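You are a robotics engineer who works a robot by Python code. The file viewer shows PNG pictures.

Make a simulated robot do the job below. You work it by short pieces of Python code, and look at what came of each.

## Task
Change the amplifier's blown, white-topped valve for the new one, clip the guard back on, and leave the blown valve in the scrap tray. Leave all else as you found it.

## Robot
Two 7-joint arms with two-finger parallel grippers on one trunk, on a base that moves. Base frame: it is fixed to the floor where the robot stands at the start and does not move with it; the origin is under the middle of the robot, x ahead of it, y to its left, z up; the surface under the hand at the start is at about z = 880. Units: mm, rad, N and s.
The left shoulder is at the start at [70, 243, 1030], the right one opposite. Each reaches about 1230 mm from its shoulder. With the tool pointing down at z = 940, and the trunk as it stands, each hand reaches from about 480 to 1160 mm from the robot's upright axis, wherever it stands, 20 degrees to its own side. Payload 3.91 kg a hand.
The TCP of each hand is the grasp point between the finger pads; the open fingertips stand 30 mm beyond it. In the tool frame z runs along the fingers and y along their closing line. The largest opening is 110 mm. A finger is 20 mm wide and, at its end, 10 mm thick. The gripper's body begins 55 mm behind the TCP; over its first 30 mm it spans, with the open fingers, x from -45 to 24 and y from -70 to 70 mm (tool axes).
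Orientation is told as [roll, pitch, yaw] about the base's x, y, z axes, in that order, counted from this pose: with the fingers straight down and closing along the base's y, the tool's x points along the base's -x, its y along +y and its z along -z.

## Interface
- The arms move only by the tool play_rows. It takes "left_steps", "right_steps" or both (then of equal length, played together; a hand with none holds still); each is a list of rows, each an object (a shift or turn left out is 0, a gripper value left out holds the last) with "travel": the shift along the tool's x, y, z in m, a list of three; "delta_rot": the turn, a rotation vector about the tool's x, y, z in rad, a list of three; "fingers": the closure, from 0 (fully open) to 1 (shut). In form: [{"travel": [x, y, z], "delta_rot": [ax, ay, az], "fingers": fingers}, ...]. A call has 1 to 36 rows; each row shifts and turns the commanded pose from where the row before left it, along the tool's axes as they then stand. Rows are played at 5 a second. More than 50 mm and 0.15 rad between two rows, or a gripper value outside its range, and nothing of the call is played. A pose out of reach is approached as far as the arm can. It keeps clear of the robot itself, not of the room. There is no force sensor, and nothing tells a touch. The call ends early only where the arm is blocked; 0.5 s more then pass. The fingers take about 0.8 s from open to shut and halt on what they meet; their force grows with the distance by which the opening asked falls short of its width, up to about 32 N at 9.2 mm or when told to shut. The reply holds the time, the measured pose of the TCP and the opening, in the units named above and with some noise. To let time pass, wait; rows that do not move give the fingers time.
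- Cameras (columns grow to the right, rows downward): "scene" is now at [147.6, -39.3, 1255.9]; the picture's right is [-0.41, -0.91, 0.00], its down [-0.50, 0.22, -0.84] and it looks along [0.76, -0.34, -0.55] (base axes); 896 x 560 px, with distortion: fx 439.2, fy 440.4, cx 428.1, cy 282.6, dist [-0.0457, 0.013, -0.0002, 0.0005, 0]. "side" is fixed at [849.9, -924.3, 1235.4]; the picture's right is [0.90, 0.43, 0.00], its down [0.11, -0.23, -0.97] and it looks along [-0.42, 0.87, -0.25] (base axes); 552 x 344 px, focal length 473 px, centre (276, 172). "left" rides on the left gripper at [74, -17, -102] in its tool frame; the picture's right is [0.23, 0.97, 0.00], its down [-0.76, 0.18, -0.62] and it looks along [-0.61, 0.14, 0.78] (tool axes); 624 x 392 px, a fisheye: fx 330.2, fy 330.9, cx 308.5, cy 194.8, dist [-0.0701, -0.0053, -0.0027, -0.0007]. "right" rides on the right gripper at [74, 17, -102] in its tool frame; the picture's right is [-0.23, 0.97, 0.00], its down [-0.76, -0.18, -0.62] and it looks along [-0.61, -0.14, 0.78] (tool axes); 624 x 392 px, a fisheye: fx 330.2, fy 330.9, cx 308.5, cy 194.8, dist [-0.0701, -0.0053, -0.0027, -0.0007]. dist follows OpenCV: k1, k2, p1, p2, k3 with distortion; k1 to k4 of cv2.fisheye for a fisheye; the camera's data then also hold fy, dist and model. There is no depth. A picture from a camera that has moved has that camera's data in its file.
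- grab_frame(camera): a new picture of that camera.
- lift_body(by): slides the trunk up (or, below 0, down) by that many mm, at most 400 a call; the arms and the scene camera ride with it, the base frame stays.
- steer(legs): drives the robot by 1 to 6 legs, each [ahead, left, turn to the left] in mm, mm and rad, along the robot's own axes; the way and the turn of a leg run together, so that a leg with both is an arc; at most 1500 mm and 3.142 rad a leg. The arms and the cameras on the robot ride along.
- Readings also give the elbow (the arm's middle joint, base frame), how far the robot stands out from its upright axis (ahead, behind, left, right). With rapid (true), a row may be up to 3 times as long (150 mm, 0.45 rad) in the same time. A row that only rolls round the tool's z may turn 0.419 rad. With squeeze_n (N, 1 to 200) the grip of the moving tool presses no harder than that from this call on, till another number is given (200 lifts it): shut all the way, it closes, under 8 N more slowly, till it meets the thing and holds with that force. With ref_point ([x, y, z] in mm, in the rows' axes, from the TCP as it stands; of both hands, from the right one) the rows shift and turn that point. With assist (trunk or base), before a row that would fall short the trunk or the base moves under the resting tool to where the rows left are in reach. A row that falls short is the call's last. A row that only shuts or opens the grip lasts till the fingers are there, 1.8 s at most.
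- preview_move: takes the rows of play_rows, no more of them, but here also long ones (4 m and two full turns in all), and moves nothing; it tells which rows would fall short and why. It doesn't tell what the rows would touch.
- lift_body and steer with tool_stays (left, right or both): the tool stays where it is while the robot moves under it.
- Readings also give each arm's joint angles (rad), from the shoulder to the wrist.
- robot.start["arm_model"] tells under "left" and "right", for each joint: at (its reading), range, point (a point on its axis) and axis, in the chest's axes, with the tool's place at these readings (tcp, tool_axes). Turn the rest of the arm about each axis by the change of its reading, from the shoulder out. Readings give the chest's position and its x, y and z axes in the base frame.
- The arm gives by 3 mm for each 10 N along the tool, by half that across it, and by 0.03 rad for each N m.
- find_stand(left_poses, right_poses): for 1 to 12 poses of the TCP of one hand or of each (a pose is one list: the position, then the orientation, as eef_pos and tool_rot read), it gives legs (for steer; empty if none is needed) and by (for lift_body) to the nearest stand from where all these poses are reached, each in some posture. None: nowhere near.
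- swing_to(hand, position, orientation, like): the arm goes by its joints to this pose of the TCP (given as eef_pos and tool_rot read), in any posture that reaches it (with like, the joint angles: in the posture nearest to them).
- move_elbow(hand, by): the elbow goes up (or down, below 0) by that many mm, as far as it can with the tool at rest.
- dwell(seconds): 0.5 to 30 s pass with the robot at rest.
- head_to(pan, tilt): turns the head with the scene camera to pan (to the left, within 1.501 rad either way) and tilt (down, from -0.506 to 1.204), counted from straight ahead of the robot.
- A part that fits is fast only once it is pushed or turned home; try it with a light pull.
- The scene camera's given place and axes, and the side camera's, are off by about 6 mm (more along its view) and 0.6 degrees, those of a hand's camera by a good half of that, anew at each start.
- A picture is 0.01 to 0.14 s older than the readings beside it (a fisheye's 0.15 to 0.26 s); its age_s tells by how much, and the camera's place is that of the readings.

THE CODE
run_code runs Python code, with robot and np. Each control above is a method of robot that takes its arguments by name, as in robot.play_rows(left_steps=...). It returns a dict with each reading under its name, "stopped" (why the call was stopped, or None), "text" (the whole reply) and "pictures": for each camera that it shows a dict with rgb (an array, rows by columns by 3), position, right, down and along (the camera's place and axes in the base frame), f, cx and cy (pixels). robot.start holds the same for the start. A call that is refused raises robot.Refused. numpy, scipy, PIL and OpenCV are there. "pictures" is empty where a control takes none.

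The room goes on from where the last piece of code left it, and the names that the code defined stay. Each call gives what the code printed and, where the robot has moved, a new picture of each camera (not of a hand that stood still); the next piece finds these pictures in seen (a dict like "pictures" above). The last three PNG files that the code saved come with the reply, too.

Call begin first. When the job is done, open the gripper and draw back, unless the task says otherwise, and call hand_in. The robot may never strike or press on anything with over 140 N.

Request:
begin()

```text
The code runs in /workdir/runs/start0.
clock: 0.0
left_eef_pos: [604.4, 210.7, 1217.7]
left_tool_rot: [0.001, 0.002, 0.0]
left_gripper_width: 109.8
left_joint angles: [1.951, 0.841, -1.25, 1.941, -1.082, 2.011, -1.888]
left_elbow: [422.8, 623.5, 1182.1]
right_eef_pos: [824.9, -408.5, 1225.2]
right_tool_rot: [-0.001, 0.001, 0.001]
right_gripper_width: 109.9
right_joint angles: [2.016, 0.843, -1.499, 1.361, -1.353, 2.014, -2.564]
right_elbow: [417.9, -621.1, 1200.2]
trunk travel left (down, up): [-475.0, 465.0]
robot x, y, heading: [1.5, -0.2, 0.0]
stands out: [891.0, 270.0, 712.0, 706.0]
chest position: [9.8, -0.5, 1029.0]
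chest axes: [[1.0, 0.0, -0.0094], [0.0, 1.0, 0.0007], [0.0094, -0.0007, 1.0]]
head pan, tilt: [-0.421, 0.572]
at 0 s; pictures: scene, right, left, side
```

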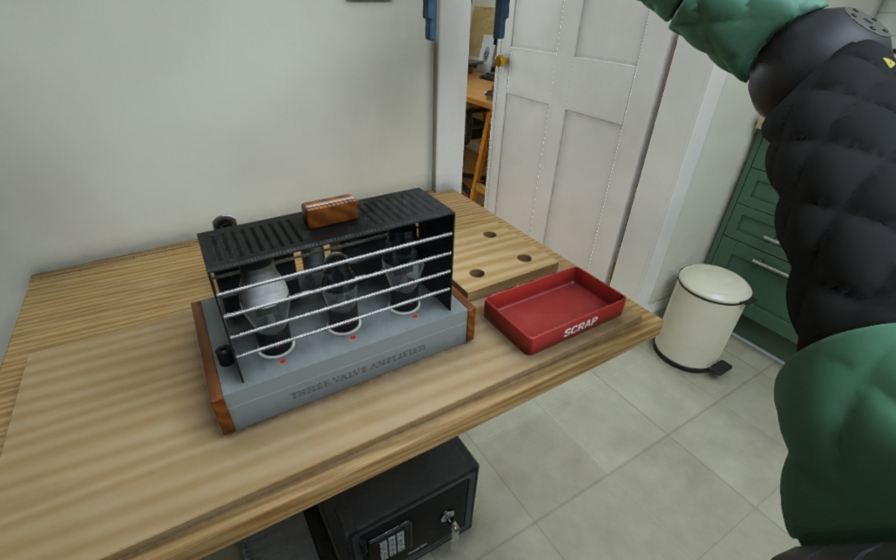

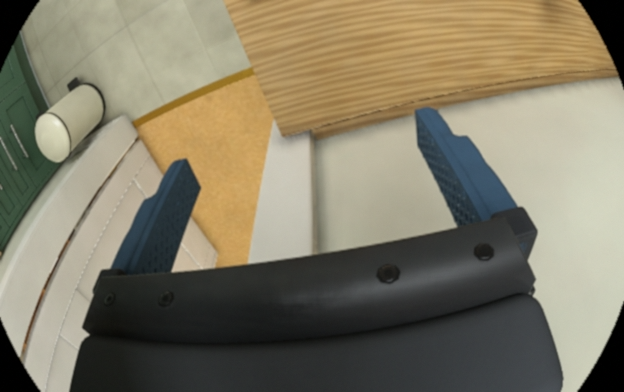

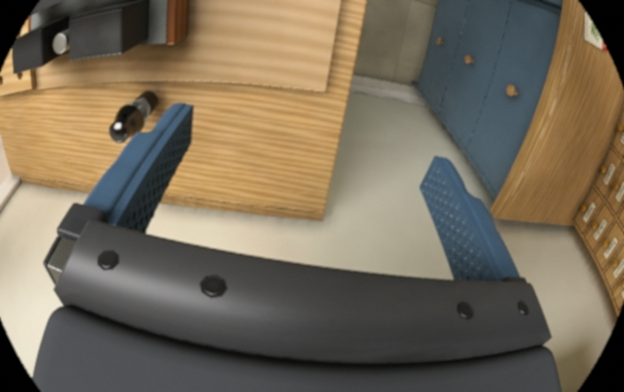

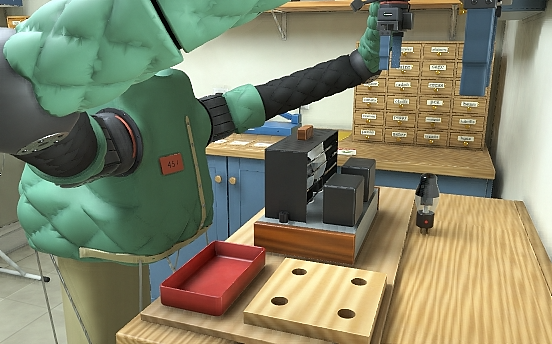

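```python
import numpy as np, cv2, json
from PIL import Image
print(robot.start.keys())
for k,v in robot.start['pictures'].items():
    print(k, {a:(b if a!='rgb' else b.shape) for a,b in v.items()})
print(robot.start['text'])
print(robot.start['arm_model'])
def crop(pic, box, s=3, name='c.png'):
    im=Image.fromarray(pic['rgb'] if isinstance(pic,dict) else pic).crop(box)
    im=im.resize((im.width*s, im.height*s), Image.LANCZOS); im.save(name)
P=robot.start['pictures']
crop(P['scene'],(170,160,660,450),3,'a.png')
crop(P['side'],(130,100,530,344),3,'b.png')
crop(P['left'],(0,0,312,196),4,'c.png')
```

```text
dict_keys(['stopped', 'text', 'clock', 'left_eef_pos', 'left_tool_rot', 'left_gripper_width', 'left_joint angles', 'left_elbow', 'right_eef_pos', 'right_tool_rot', 'right_gripper_width', 'right_joint angles', 'right_elbow', 'trunk travel left (down, up)', 'robot x, y, heading', 'stands out', 'chest position', 'chest axes', 'head pan, tilt', 'pictures', 'arm_model'])
scene {'position': array([ 147.6,  -39.3, 1255.9]), 'right': array([-0.4089, -0.9126,  0.0032]), 'down': array([-0.5016,  0.2218, -0.8362]), 'along': array([ 0.7624, -0.3436, -0.5484]), 'f': 439.2, 'cx': 428.1, 'cy': 282.6, 'fy': 440.4, 'dist': array([-0.0457,  0.013 , -0.0002,  0.0005,  0.    ]), 'model': 'radial', 'age_s': 0.041, 'rgb': (560, 896, 3)}
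right {'position': array([ 750.2, -391.1, 1325.5]), 'right': array([ 0.2276,  0.9737, -0.001 ]), 'down': array([ 0.7611, -0.1774,  0.6238]), 'along': array([ 0.6072, -0.1427, -0.7816]), 'f': 330.2, 'cx': 308.5, 'cy': 194.8, 'fy': 330.9, 'dist': array([-0.0701, -0.0053, -0.0027, -0.0007]), 'model': 'fisheye', 'age_s': 0.233, 'rgb': (392, 624, 3)}
left {'position': array([ 531.2,  192.7, 1320.8]), 'right': array([-0.2268,  0.9739,  0.0015]), 'down': array([0.7625, 0.1765, 0.6225]), 'along': array([ 0.606 ,  0.1424, -0.7826]), 'f': 330.2, 'cx': 308.5, 'cy': 194.8, 'fy': 330.9, 'dist': array([-0.0701, -0.0053, -0.0027, -0.0007]), 'model': 'fisheye', 'age_s': 0.237, 'rgb': (392, 624, 3)}
side {'position': array([ 849.9, -924.3, 1235.4]), 'right': array([0.903 , 0.4297, 0.    ]), 'down': array([ 0.1088, -0.2286, -0.9674]), 'along': array([-0.4157,  0.8735, -0.2532]), 'f': 472.6, 'cx': 276.0, 'cy': 172.0, 'age_s': 0.017, 'rgb': (344, 552, 3)}
clock: 0.0
left_eef_pos: [604.4, 210.7, 1217.7]
left_tool_rot: [0.001, 0.002, 0.0]
left_gripper_width: 109.8
left_joint angles: [1.951, 0.841, -1.25, 1.941, -1.082, 2.011, -1.888]
left_elbow: [422.8, 623.5, 1182.1]
right_eef_pos: [824.9, -408.5, 1225.2]
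right_tool_rot: [-0.001, 0.001, 0.001]
right_gripper_width: 109.9
right_joint angles: [2.016, 0.843, -1.499, 1.361, -1.353, 2.014, -2.564]
right_elbow: [417.9, -621.1, 1200.2]
trunk travel left (down, up): [-475.0, 465.0]
robot x, y, heading: [1.5, -0.2, 0.0]
stands out: [891.0, 270.0, 712.0, 706.0]
chest position: [9.8, -0.5, 1029.0]
chest axes: [[1.0, 0.0, -0.0094], [0.0, 1.0, 0.0007], [0.0094, -0.0007, 1.0]]
head pan, tilt: [-0.421, 0.572]
{'left': {'at': [1.95128, 0.84212, -1.25053, 1.94133, -1.08176, 2.01062, -1.8888], 'range': [[-1.15192, 2.96706], [-0.40143, 2.56563], [-2.56563, 2.56563], [0.03491, 2.51327], [-2.86234, 2.86234], [-2.00713, 2.00713], [-3.00197, 3.00197]], 'point': [[60.4, 156.5, 1.2], [60.4, 243.2, 1.2], [160.3, 364.2, 42.1], [413.3, 623.3, 158.5], [485.9, 503.4, 243.7], [579.6, 211.8, 390.1], [580.5, 211.7, 335.1]], 'axis': [[0.0, -1.0, 0.0007], [-0.38, 0.0006, 0.925], [-0.616, -0.7462, -0.2525], [0.5779, -0.2102, -0.7885], [-0.2759, 0.859, -0.4312], [0.9495, 0.3133, 0.0166], [-0.0176, 0.0005, 0.9998]], 'slides': [False, False, False, False, False, False, False], 'tcp': [582.9, 211.7, 200.1], 'tool_axes': [[-0.9998, -0.0006, -0.0176], [-0.0006, 1.0, -0.0005], [0.0176, -0.0005, -0.9998]]}, 'right': {'at': [2.01498, 0.84299, -1.49976, 1.36153, -1.35263, 2.01411, -2.56319], 'range': [[-1.15192, 2.96706], [-0.40143, 2.56563], [-2.56563, 2.56563], [0.03491, 2.51327], [-2.86234, 2.86234], [-2.00713, 2.00713], [-3.00197, 3.00197]], 'point': [[60.4, -155.2, 1.4], [60.3, -241.8, 1.5], [157.4, -362.9, 48.8], [407.4, -620.8, 173.9], [543.8, -574.1, 252.0], [797.9, -406.3, 402.0], [798.9, -406.3, 347.0]], 'axis': [[0.0, -1.0, 0.0007], [0.4382, -0.0006, -0.8989], [0.598, -0.7464, 0.292], [-0.4847, -0.0466, 0.8734], [0.7486, 0.4944, 0.4418], [-0.5466, 0.8373, -0.0107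], [0.0178, -0.0012, -0.9998]], 'slides': [False, False, False, False, False, False, False], 'tcp': [801.3, -406.5, 212.0], 'tool_axes': [[-0.9998, 0.0, -0.0178], [0.0, 1.0, -0.0012], [0.0178, -0.0012, -0.9998]]}}
at 0 s; pictures: a.png, b.png, c.png
```

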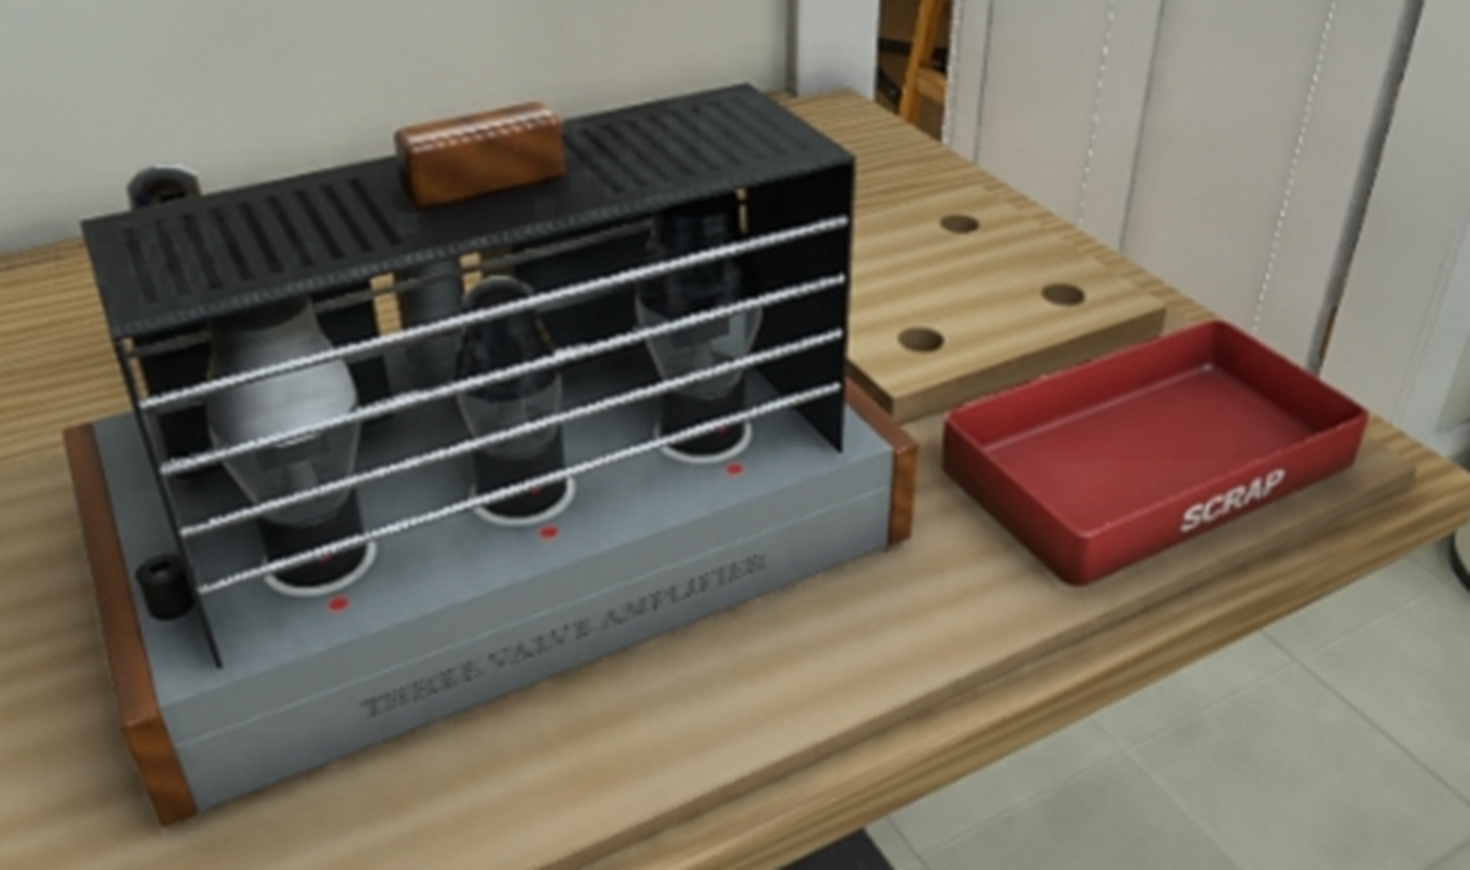

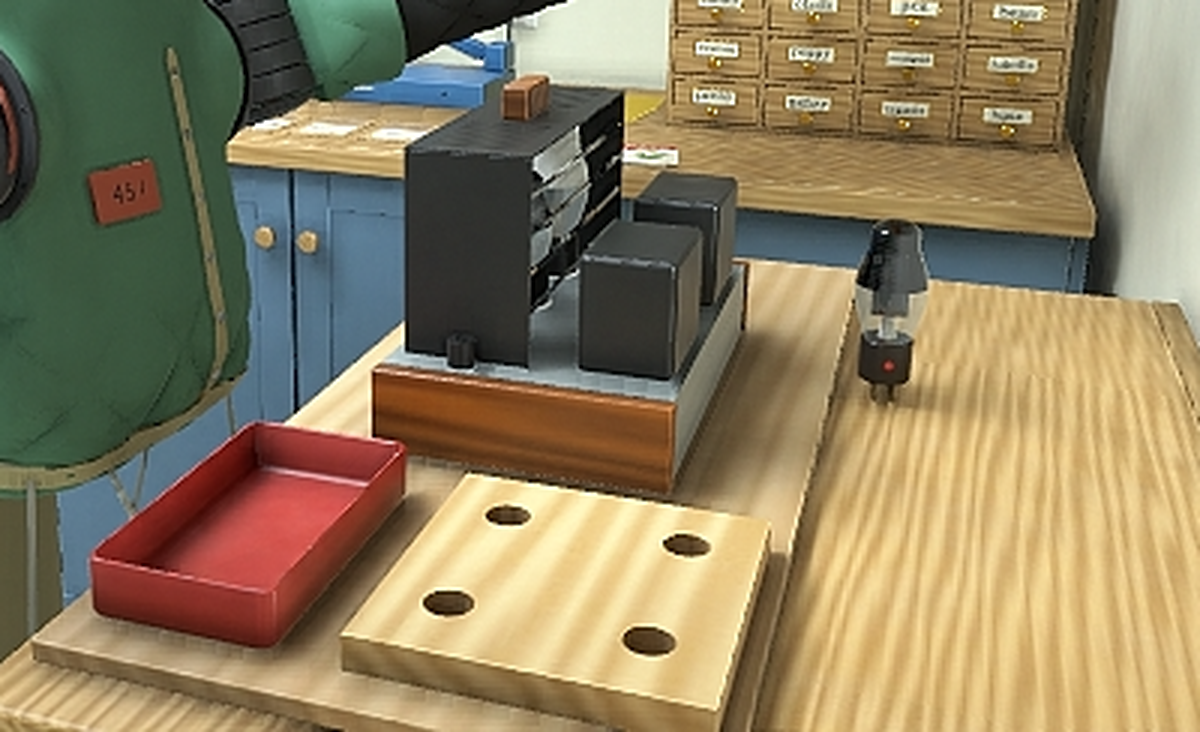

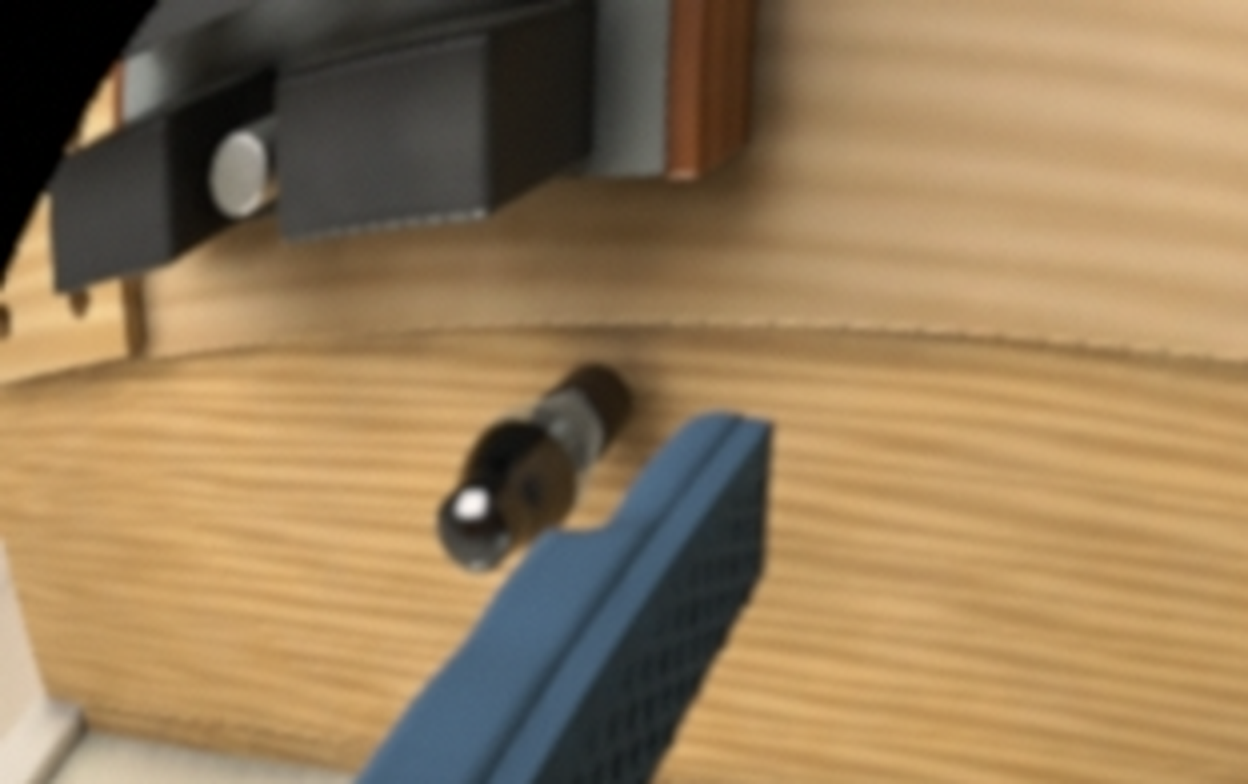

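```python
from scipy.spatial.transform import Rotation as Rot
from scipy.optimize import least_squares
from PIL import ImageDraw
np.set_printoptions(precision=3, suppress=True, linewidth=150)
def camR(p): return np.stack([p['right'],p['down'],p['along']],1).astype(float)
def Kmat(p): return np.array([[p['f'],0,p['cx']],[0,p.get('fy',p['f']),p['cy']],[0,0,1.]])
def ray(p,uv):
    uv=np.array(uv,float).reshape(1,1,2); K=Kmat(p)
    m=p.get('model')
    if m=='fisheye':
        x=(uv[0,0,0]-K[0,2])/K[0,0]; y=(uv[0,0,1]-K[1,2])/K[1,1]
        td=np.hypot(x,y); k=p['dist']; t=td
        for _ in range(30):
            f=t*(1+k[0]*t**2+k[1]*t**4+k[2]*t**6+k[3]*t**8)-td
            t-=f/(1+3*k[0]*t**2+5*k[1]*t**4+7*k[2]*t**6+9*k[3]*t**8)
        d=np.array([np.sin(t)*x/max(td,1e-9),np.sin(t)*y/max(td,1e-9),np.cos(t)])
    elif m=='radial':
        n=cv2.undistortPointsIter(uv,K,np.array(p['dist'],float),None,None,(3,50,1e-9))[0,0]; d=np.array([n[0],n[1],1])
    else:
        d=np.array([(uv[0,0,0]-K[0,2])/K[0,0],(uv[0,0,1]-K[1,2])/K[1,1],1])
    d=camR(p)@d
    return np.array(p['position'],float), d/np.linalg.norm(d)
def proj(p,X):
    X=np.array(X,float); one=X.ndim==1; X=X.reshape(-1,3)
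    c=(X-p['position'])@camR(p); K=Kmat(p); m=p.get('model')
    if m=='fisheye':
        r=np.hypot(c[:,0],c[:,1]); t=np.arctan2(r,c[:,2]); k=p['dist']
        td=t*(1+k[0]*t**2+k[1]*t**4+k[2]*t**6+k[3]*t**8)
        x=td*c[:,0]/np.maximum(r,1e-9); y=td*c[:,1]/np.maximum(r,1e-9)
    else:
        x=c[:,0]/c[:,2]; y=c[:,1]/c[:,2]
        if m=='radial':
            k1,k2,p1,p2,k3=p['dist']; r2=x*x+y*y; g=1+k1*r2+k2*r2**2+k3*r2**3
            x,y=x*g+2*p1*x*y+p2*(r2+2*x*x), y*g+p1*(r2+2*y*y)+2*p2*x*y
    o=np.stack([K[0,0]*x+K[0,2],K[1,1]*y+K[1,2]],1)
    return o[0] if one else o
def onz(p,uv,z):
    o,d=ray(p,uv); return o+d*(z-o[2])/d[2]
def tri(*obs):
    A=np.zeros((3,3)); b=np.zeros(3); rs=[ray(p,uv) for p,uv in obs]
    for o,d in rs:
        M=np.eye(3)-np.outer(d,d); A+=M; b+=M@o
    X=np.linalg.solve(A,b)
    return X,[round(float(np.linalg.norm(np.cross(X-o,d))),1) for o,d in rs]
sc=lambda x,y:(170+x/3-.5,160+y/3-.5)
sd=lambda x,y:(130+x/3-.5,100+y/3-.5)
lf=lambda x,y:(x/4-.5,y/4-.5)
S,D,L=P['scene'],P['side'],P['left']
print('guard top front right',tri((S,sc(853,158)),(D,sd(406,150))))
print('guard top back right',tri((S,sc(750,85)),(D,sd(531,156))))
print('guard top back left',tri((S,sc(83,222)),(D,sd(624,90))))
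print('guard bottom front right',tri((S,sc(840,452)),(D,sd(406,350))))
print('amp top front right',tri((S,sc(917,445)),(D,sd(373,372))))
print('amp bottom front right',tri((S,sc(910,540)),(D,sd(373,440))))
print('tray top front right',tri((S,sc(1367,412)),(D,sd(92,560))))
print('tray top back right',tri((S,sc(1217,322)),(D,sd(272,592))))
print('tray top back left',tri((S,sc(945,415)),(D,sd(406,442))))
print('tray top front left',tri((S,sc(1080,535)),(D,sd(255,422))))
print('hole',tri((S,sc(920,340)),(D,sd(508,515))),tri((S,sc(1063,294)),(D,sd(448,602))),tri((S,sc(959,223)),(D,sd(649,640))))
print('new valve top',tri((S,sc(163,175)),(D,sd(897,222)),(L,lf(475,530))))
print('handle',tri((S,sc(555,108)),(D,sd(517,83))))
```

```text
guard top front right (array([ 501.088, -228.869, 1073.478]), [3.6, 3.6])
guard top back right (array([ 572.45 , -221.596, 1075.009]), [2.9, 2.9])
guard top back left (array([ 549.88 ,    5.587, 1075.728]), [3.2, 3.2])
guard bottom front right (array([ 500.566, -228.337,  953.921]), [3.6, 3.6])
amp top front right (array([ 496.222, -260.039,  950.52 ]), [4.0, 4.0])
amp bottom front right (array([ 493.162, -257.299,  906.87 ]), [3.0, 3.0])
tray top front right (array([ 466.245, -470.863,  927.081]), [3.6, 3.6])
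tray top back right (array([ 552.829, -459.269,  927.103]), [3.5, 3.5])
tray top back left (array([ 534.952, -296.561,  929.509]), [3.6, 3.6])
tray top front left (array([ 447.029, -305.819,  928.079]), [4.3, 4.3])
hole (array([ 607.65 , -326.921,  917.03 ]), [4.7, 4.7]) (array([ 617.026, -416.385,  917.243]), [4.7, 4.7]) (array([ 705.344, -407.105,  917.506]), [5.1, 5.1])
new valve top (array([ 737.534,   -5.945, 1004.966]), [7.1, 2.2, 5.8])
handle (array([ 527.303, -135.472, 1098.115]), [1.5, 1.5])
at 0 s; pictures: none, as the robot has not moved
```

```python
R0=np.diag([-1.,1,-1])
def RT(rpy): return Rot.from_euler('xyz',rpy).as_matrix()@R0
def RPY(R): return Rot.from_matrix(R@R0).as_euler('xyz')
last=dict(robot.start)
LOG=[]
def upd(r):
    for k,v in r.items():
        if k!='pictures': last[k]=v
    if r.get('stopped'): print('STOPPED:',r['stopped'])
    return r
def pose(h): return np.array(last[h+'_eef_pos'],float), RT(last[h+'_tool_rot'])
def mkrows(p0,Ra,p1,Rb,step=30,rstep=0.1,fingers=None,ease=True):
    rv=Rot.from_matrix(Ra.T@Rb).as_rotvec()
    n=int(max(1,np.ceil(np.linalg.norm(p1-p0)/step),np.ceil(np.linalg.norm(rv)/rstep)))
    w=np.ones(n)
    if ease and n>=2: w=np.r_[0.33,0.67,np.ones(n-1),0.67,0.33]; w=w[w>0]
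    s=np.r_[0,np.cumsum(w)/w.sum()]
    rows=[]
    for i in range(len(w)):
        Ri=Ra@Rot.from_rotvec(rv*s[i]).as_matrix(); ds=s[i+1]-s[i]
        row={'travel':[float(x) for x in Ri.T@(p1-p0)*ds/1000],'delta_rot':[float(x) for x in rv*ds]}
        if fingers is not None: row['fingers']=float(fingers)
        rows.append(row)
    return rows
def play(h,rows,**kw):
    for i in range(0,len(rows),36):
        r=upd(robot.play_rows(**{h+'_steps':rows[i:i+36]},**kw))
        if r.get('stopped'): break
    return r
def st(h): print(h,np.array(last[h+'_eef_pos']),np.array(last[h+'_tool_rot']),'w',last[h+'_gripper_width'],'q',np.array(last[h+'_joint angles']),'elb',np.array(last[h+'_elbow']))
def goto(h,p,R=None,step=30,rstep=0.1,fingers=None,show=True,**kw):
    p0,Ra=pose(h); p=np.array(p,float)
    Rb=Ra if R is None else (RT(R) if np.ndim(R)==1 else R)
    r=play(h,mkrows(p0,Ra,p,Rb,step,rstep,fingers),**kw)
    if show: st(h)
    return r
def prev(h,p,R=None):
    p0,Ra=pose(h); p=np.array(p,float)
    Rb=Ra if R is None else (RT(R) if np.ndim(R)==1 else R)
    r=robot.preview_move(**{h+'_steps':mkrows(p0,Ra,p,Rb,49,0.14,None,False)}); print(r['text'][:700]); return r
def snap(cam):
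    r=robot.grab_frame(camera=cam); upd(r); p=dict(r['pictures'][cam])
    if cam in('left','right'):
        p['tp'],p['tR']=pose(cam)
    p['cam']=cam
    return p
r=upd(robot.lift_body(by=170)); print(r['text'])
r=robot.grab_frame(camera='left'); print(r['text'], r.keys())
```

```text
clock: 2.7
left_eef_pos: [606.0, 209.7, 1386.8]
left_tool_rot: [0.003, 0.002, 0.0]
left_gripper_width: 109.8
left_joint angles: [1.953, 0.843, -1.25, 1.943, -1.079, 2.011, -1.887]
left_elbow: [422.9, 623.8, 1352.9]
right_eef_pos: [825.3, -408.8, 1393.7]
right_tool_rot: [-0.001, 0.001, 0.001]
right_gripper_width: 109.9
right_joint angles: [2.016, 0.845, -1.499, 1.363, -1.351, 2.016, -2.562]
right_elbow: [419.9, -620.9, 1369.9]
trunk travel left (down, up): [-645.0, 295.0]
robot x, y, heading: [1.5, -0.2, 0.0]
stands out: [892.0, 270.0, 712.0, 707.0]
chest position: [11.9, -0.6, 1196.8]
chest axes: [[1.0, 0.0, -0.0096], [0.0, 1.0, 0.0007], [0.0096, -0.0007, 1.0]]
head pan, tilt: [-0.421, 0.572]
taken dict_keys(['stopped', 'text', 'taken', 'pictures'])
at 3 s; pictures: scene, right, left, side
```

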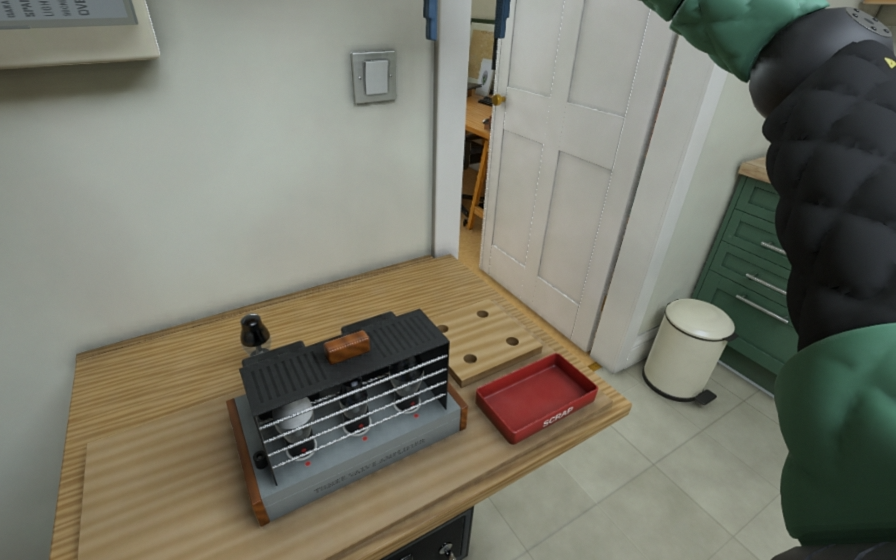

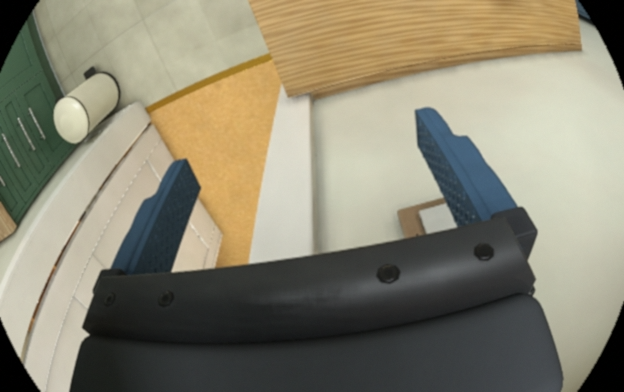

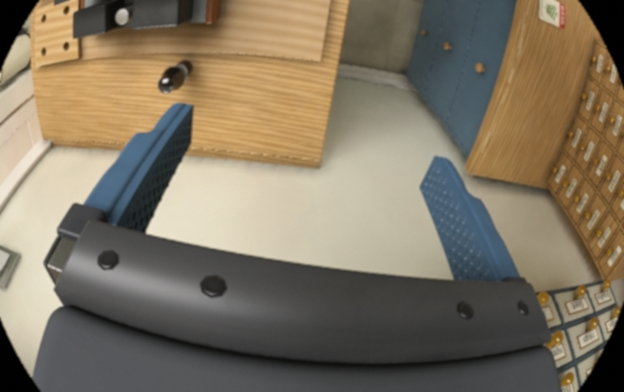

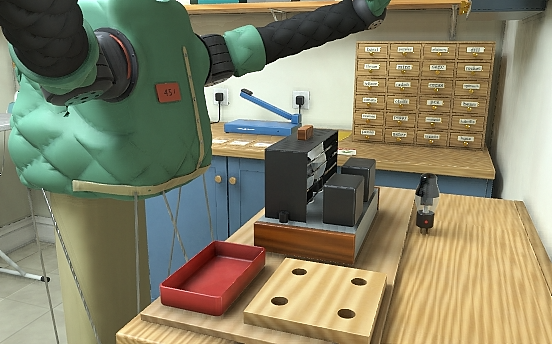

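```python
S2=seen['scene']; L2=seen['left']
prev('left',[520,-60,1200],[0,0,0])
goto('left',[520,-60,1200],[0,0,0])
r=upd(robot.head_to(pan=-0.2,tilt=0.8))
V={}
V['L1']=snap('left'); V['S1']=snap('scene')
print({a:(b if a!='rgb' else b.shape) for a,b in V['L1'].items()})
crop(V['L1'],(0,0,624,392),2,'a.png')
```

```text
every row is in reach
left [ 518.3  -59.9 1200.2] [0.003 0.002 0.   ] w 109.8 q [ 1.963  0.447 -1.538  2.143 -1.171  1.548 -1.443] elb [ 532.5  444.1 1391. ]
{'position': array([ 445.8,  -77.6, 1301.6]), 'right': array([-0.228,  0.974,  0.003]), 'down': array([0.763, 0.177, 0.622]), 'along': array([ 0.605,  0.144, -0.783]), 'f': 330.2, 'cx': 308.5, 'cy': 194.8, 'fy': 330.9, 'dist': array([-0.07 , -0.005, -0.003, -0.001]), 'model': 'fisheye', 'age_s': 0.233, 'rgb': (392, 624, 3), 'tp': array([ 518.5,  -60. , 1200.1]), 'tR': array([[-1.   ,  0.   , -0.002],
       [-0.   ,  1.   ,  0.003],
       [ 0.002,  0.003, -1.   ]]), 'cam': 'left'}
at 8 s; pictures: scene, left, side, a.png
```

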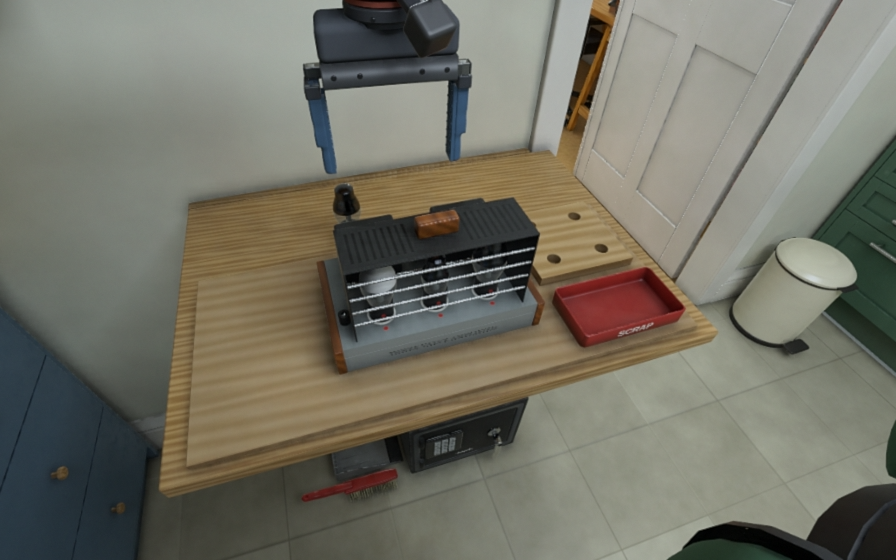

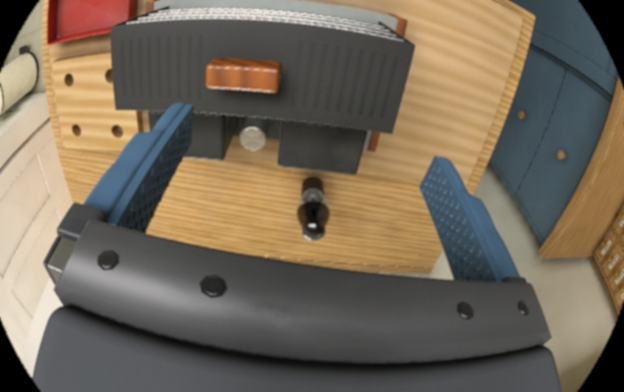

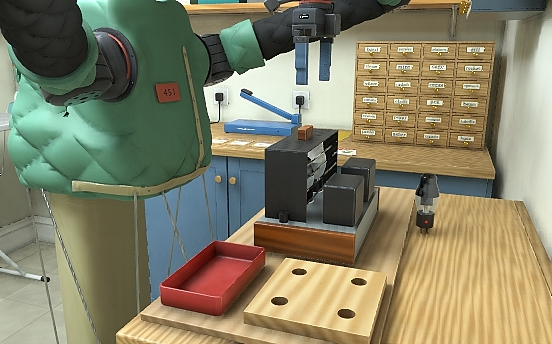

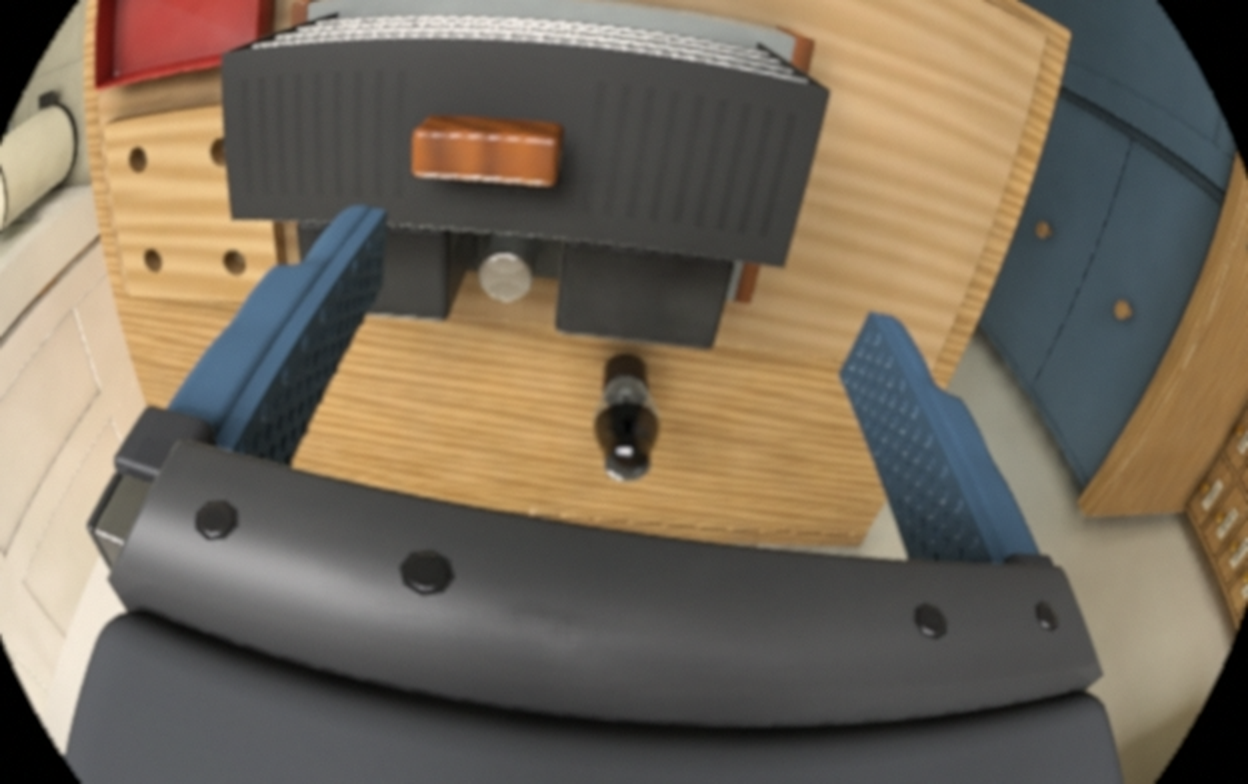

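```python
for nm,p,rpy in [('L2',[520,-110,1170],[0,0,-0.7]),('L3',[525,-110,1170],[0,0,-1.47]),('L4',[560,40,1150],[0,0,-1.47])]:
    prev('left',p,rpy)
    goto('left',p,rpy); upd(robot.dwell(seconds=0.5))
    V[nm]=snap('left')
crop(V['L2'],(0,0,624,392),2,'a.png');crop(V['L3'],(0,0,624,392),2,'b.png');crop(V['L4'],(0,0,624,392),2,'c.png')
```

```text
every row is in reach
left [ 521.4 -110.4 1173.9] [-0.005 -0.006 -0.7  ] w 109.8 q [ 1.854  0.347 -1.485  2.096 -1.264  1.585 -2.08 ] elb [ 568.5  390.9 1348. ]
every row is in reach
left [ 524.2 -108.2 1169. ] [ 0.     0.006 -1.47 ] w 109.8 q [ 1.782  0.339 -1.428  2.094 -1.3    1.656 -2.831] elb [ 579.9  387.  1314.4]
every row is in reach
left [ 560.6   38.2 1149.7] [ 0.003  0.002 -1.468] w 109.8 q [ 1.506  0.592 -1.185  2.203 -1.414  1.885 -2.988] elb [ 537.3  514.8 1182.8]
at 17 s; pictures: scene, left, side, a.png, b.png, c.png
```

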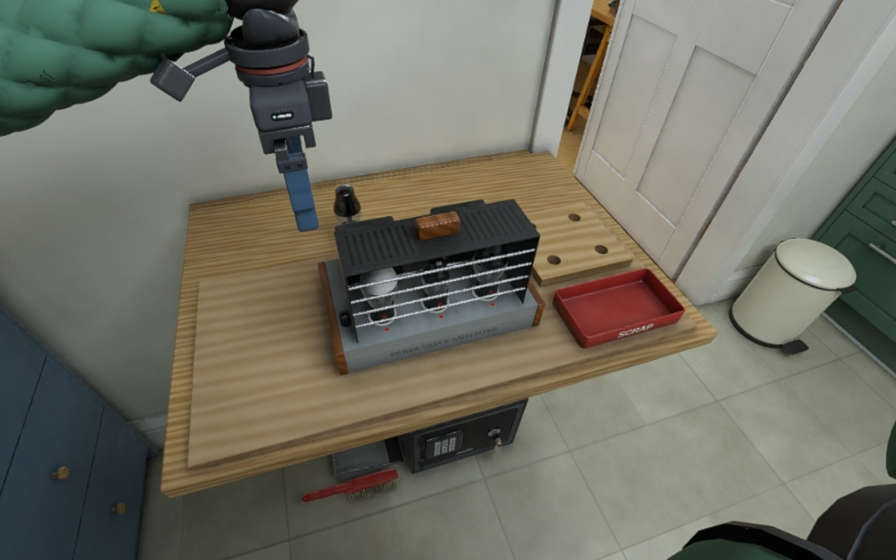

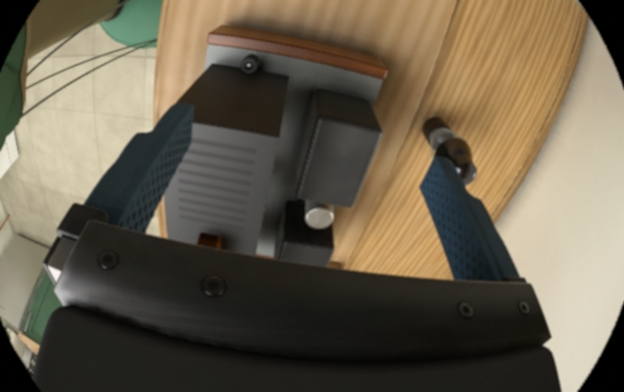

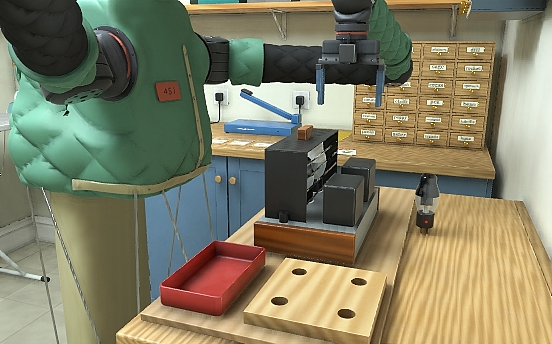

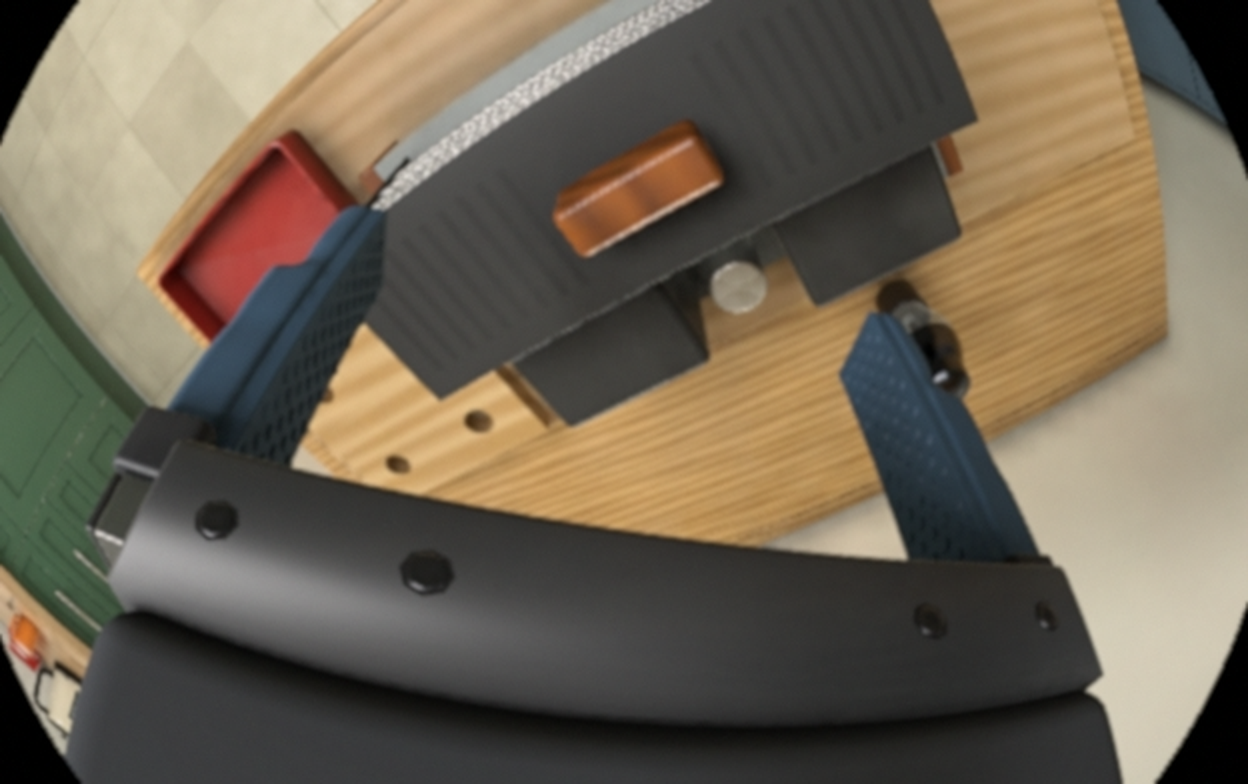

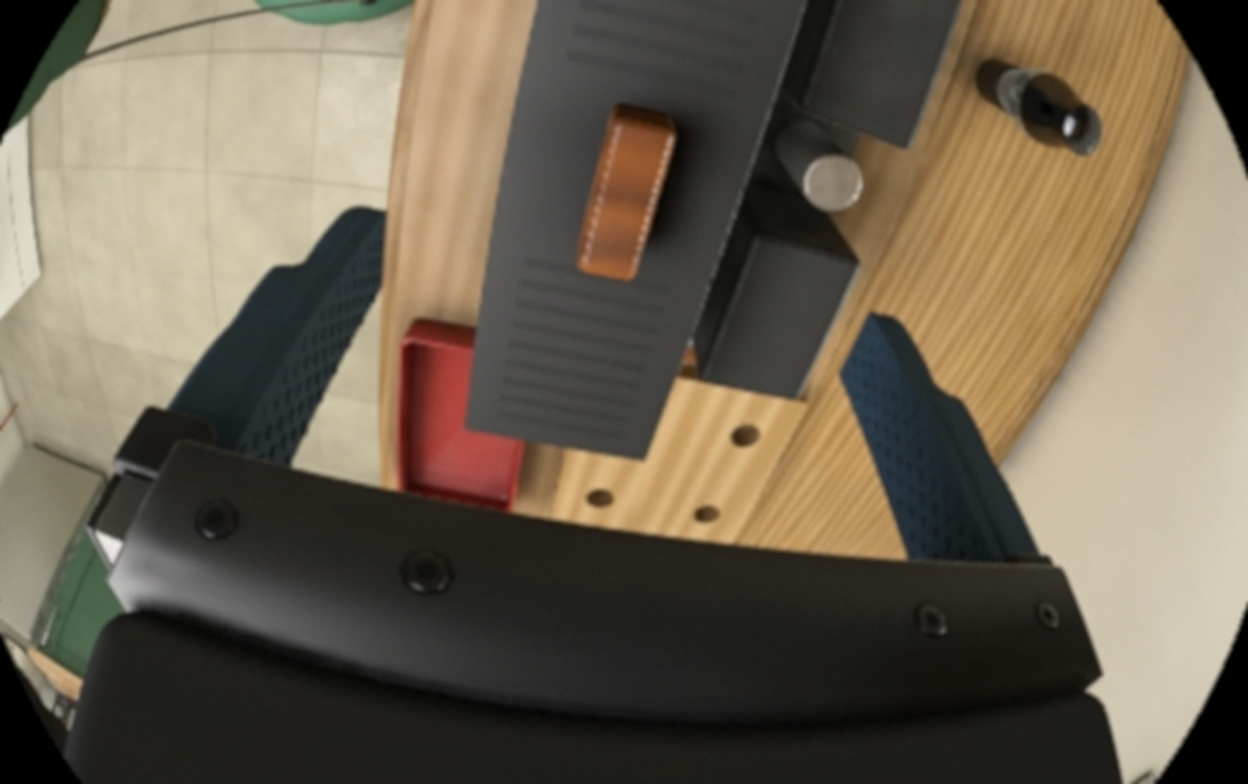

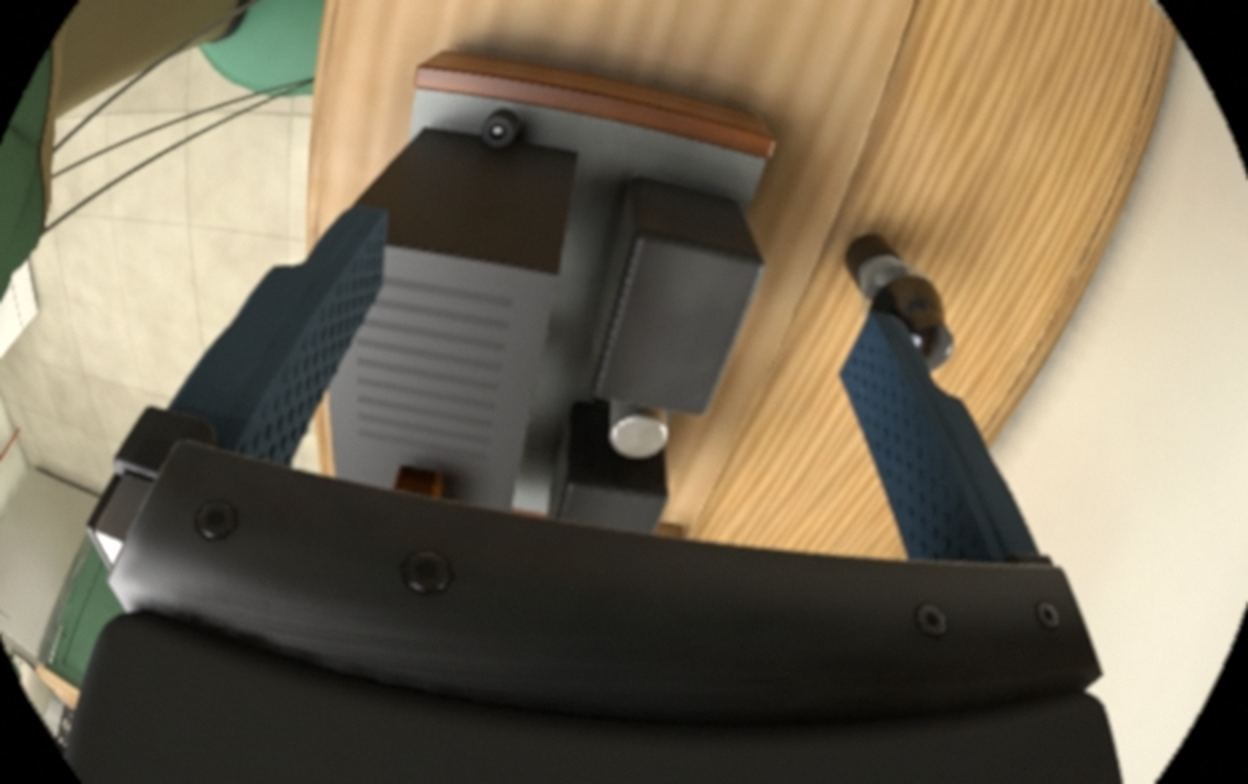

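```python
for nm,p,rpy in [('L5',[560,-20,1170],[0,0,0.1]),('L6',[560,-110,1170],[0,0,1.6]),('L7',[735,-60,1120],[0,0,1.6])]:
    prev('left',p,rpy)
    goto('left',p,rpy); upd(robot.dwell(seconds=0.5))
    V[nm]=snap('left')
crop(V['L5'],(0,0,624,392),2,'a.png');crop(V['L6'],(0,0,624,392),2,'b.png');crop(V['L7'],(0,0,624,392),2,'c.png')
for i in range(5):
    upd(robot.dwell(seconds=0.5)); st('left'); print(snap('left')['position'])
```

```text
every row is in reach
left [ 559.6  -17.9 1171.3] [-0.004  0.002  0.091] w 109.8 q [ 1.735  0.52  -1.396  2.142 -1.319  1.7   -1.4  ] elb [ 551.7  480.  1291.1]
every row is in reach
left [ 560.1 -110.1 1170.1] [ 0.001 -0.001  1.603] w 109.8 q [ 1.85   0.349 -1.525  2.03  -1.283  1.58   0.148] elb [ 570.   390.6 1349.7]
every row is in reach
left [ 734.7  -61.  1121.1] [-0.003  0.001  1.6  ] w 109.8 q [ 1.768  0.401 -1.602  1.747 -1.396  1.58  -0.199] elb [ 572.7  417.5 1304.4]
left [ 734.4  -61.2 1121.1] [-0.003 -0.001  1.6  ] w 109.8 q [ 1.768  0.401 -1.602  1.749 -1.398  1.58  -0.197] elb [ 570.6  419.3 1304.3]
[ 753.7 -133.9 1222.6]
left [ 734.4  -61.2 1121.1] [-0.003 -0.001  1.6  ] w 109.8 q [ 1.768  0.401 -1.602  1.749 -1.398  1.58  -0.197] elb [ 570.6  419.3 1304.3]
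[ 753.7 -133.9 1222.6]
left [ 734.4  -61.2 1121.1] [-0.003 -0.001  1.6  ] w 109.8 q [ 1.768  0.401 -1.602  1.749 -1.398  1.58  -0.197] elb [ 570.6  419.3 1304.3]
[ 753.7 -133.9 1222.5]
left [ 734.4  -61.2 1121.1] [-0.003 -0.001  1.6  ] w 109.8 q [ 1.768  0.401 -1.602  1.749 -1.398  1.58  -0.197] elb [ 570.6  419.3 1304.3]
[ 753.7 -133.9 1222.6]
left [ 734.4  -61.2 1121.1] [-0.003 -0.001  1.6  ] w 109.8 q [ 1.768  0.401 -1.602  1.749 -1.398  1.58  -0.197] elb [ 570.6  419.3 1304.3]
[ 753.7 -133.9 1222.5]
at 32 s; pictures: scene, left, side, a.png, b.png, c.png
```

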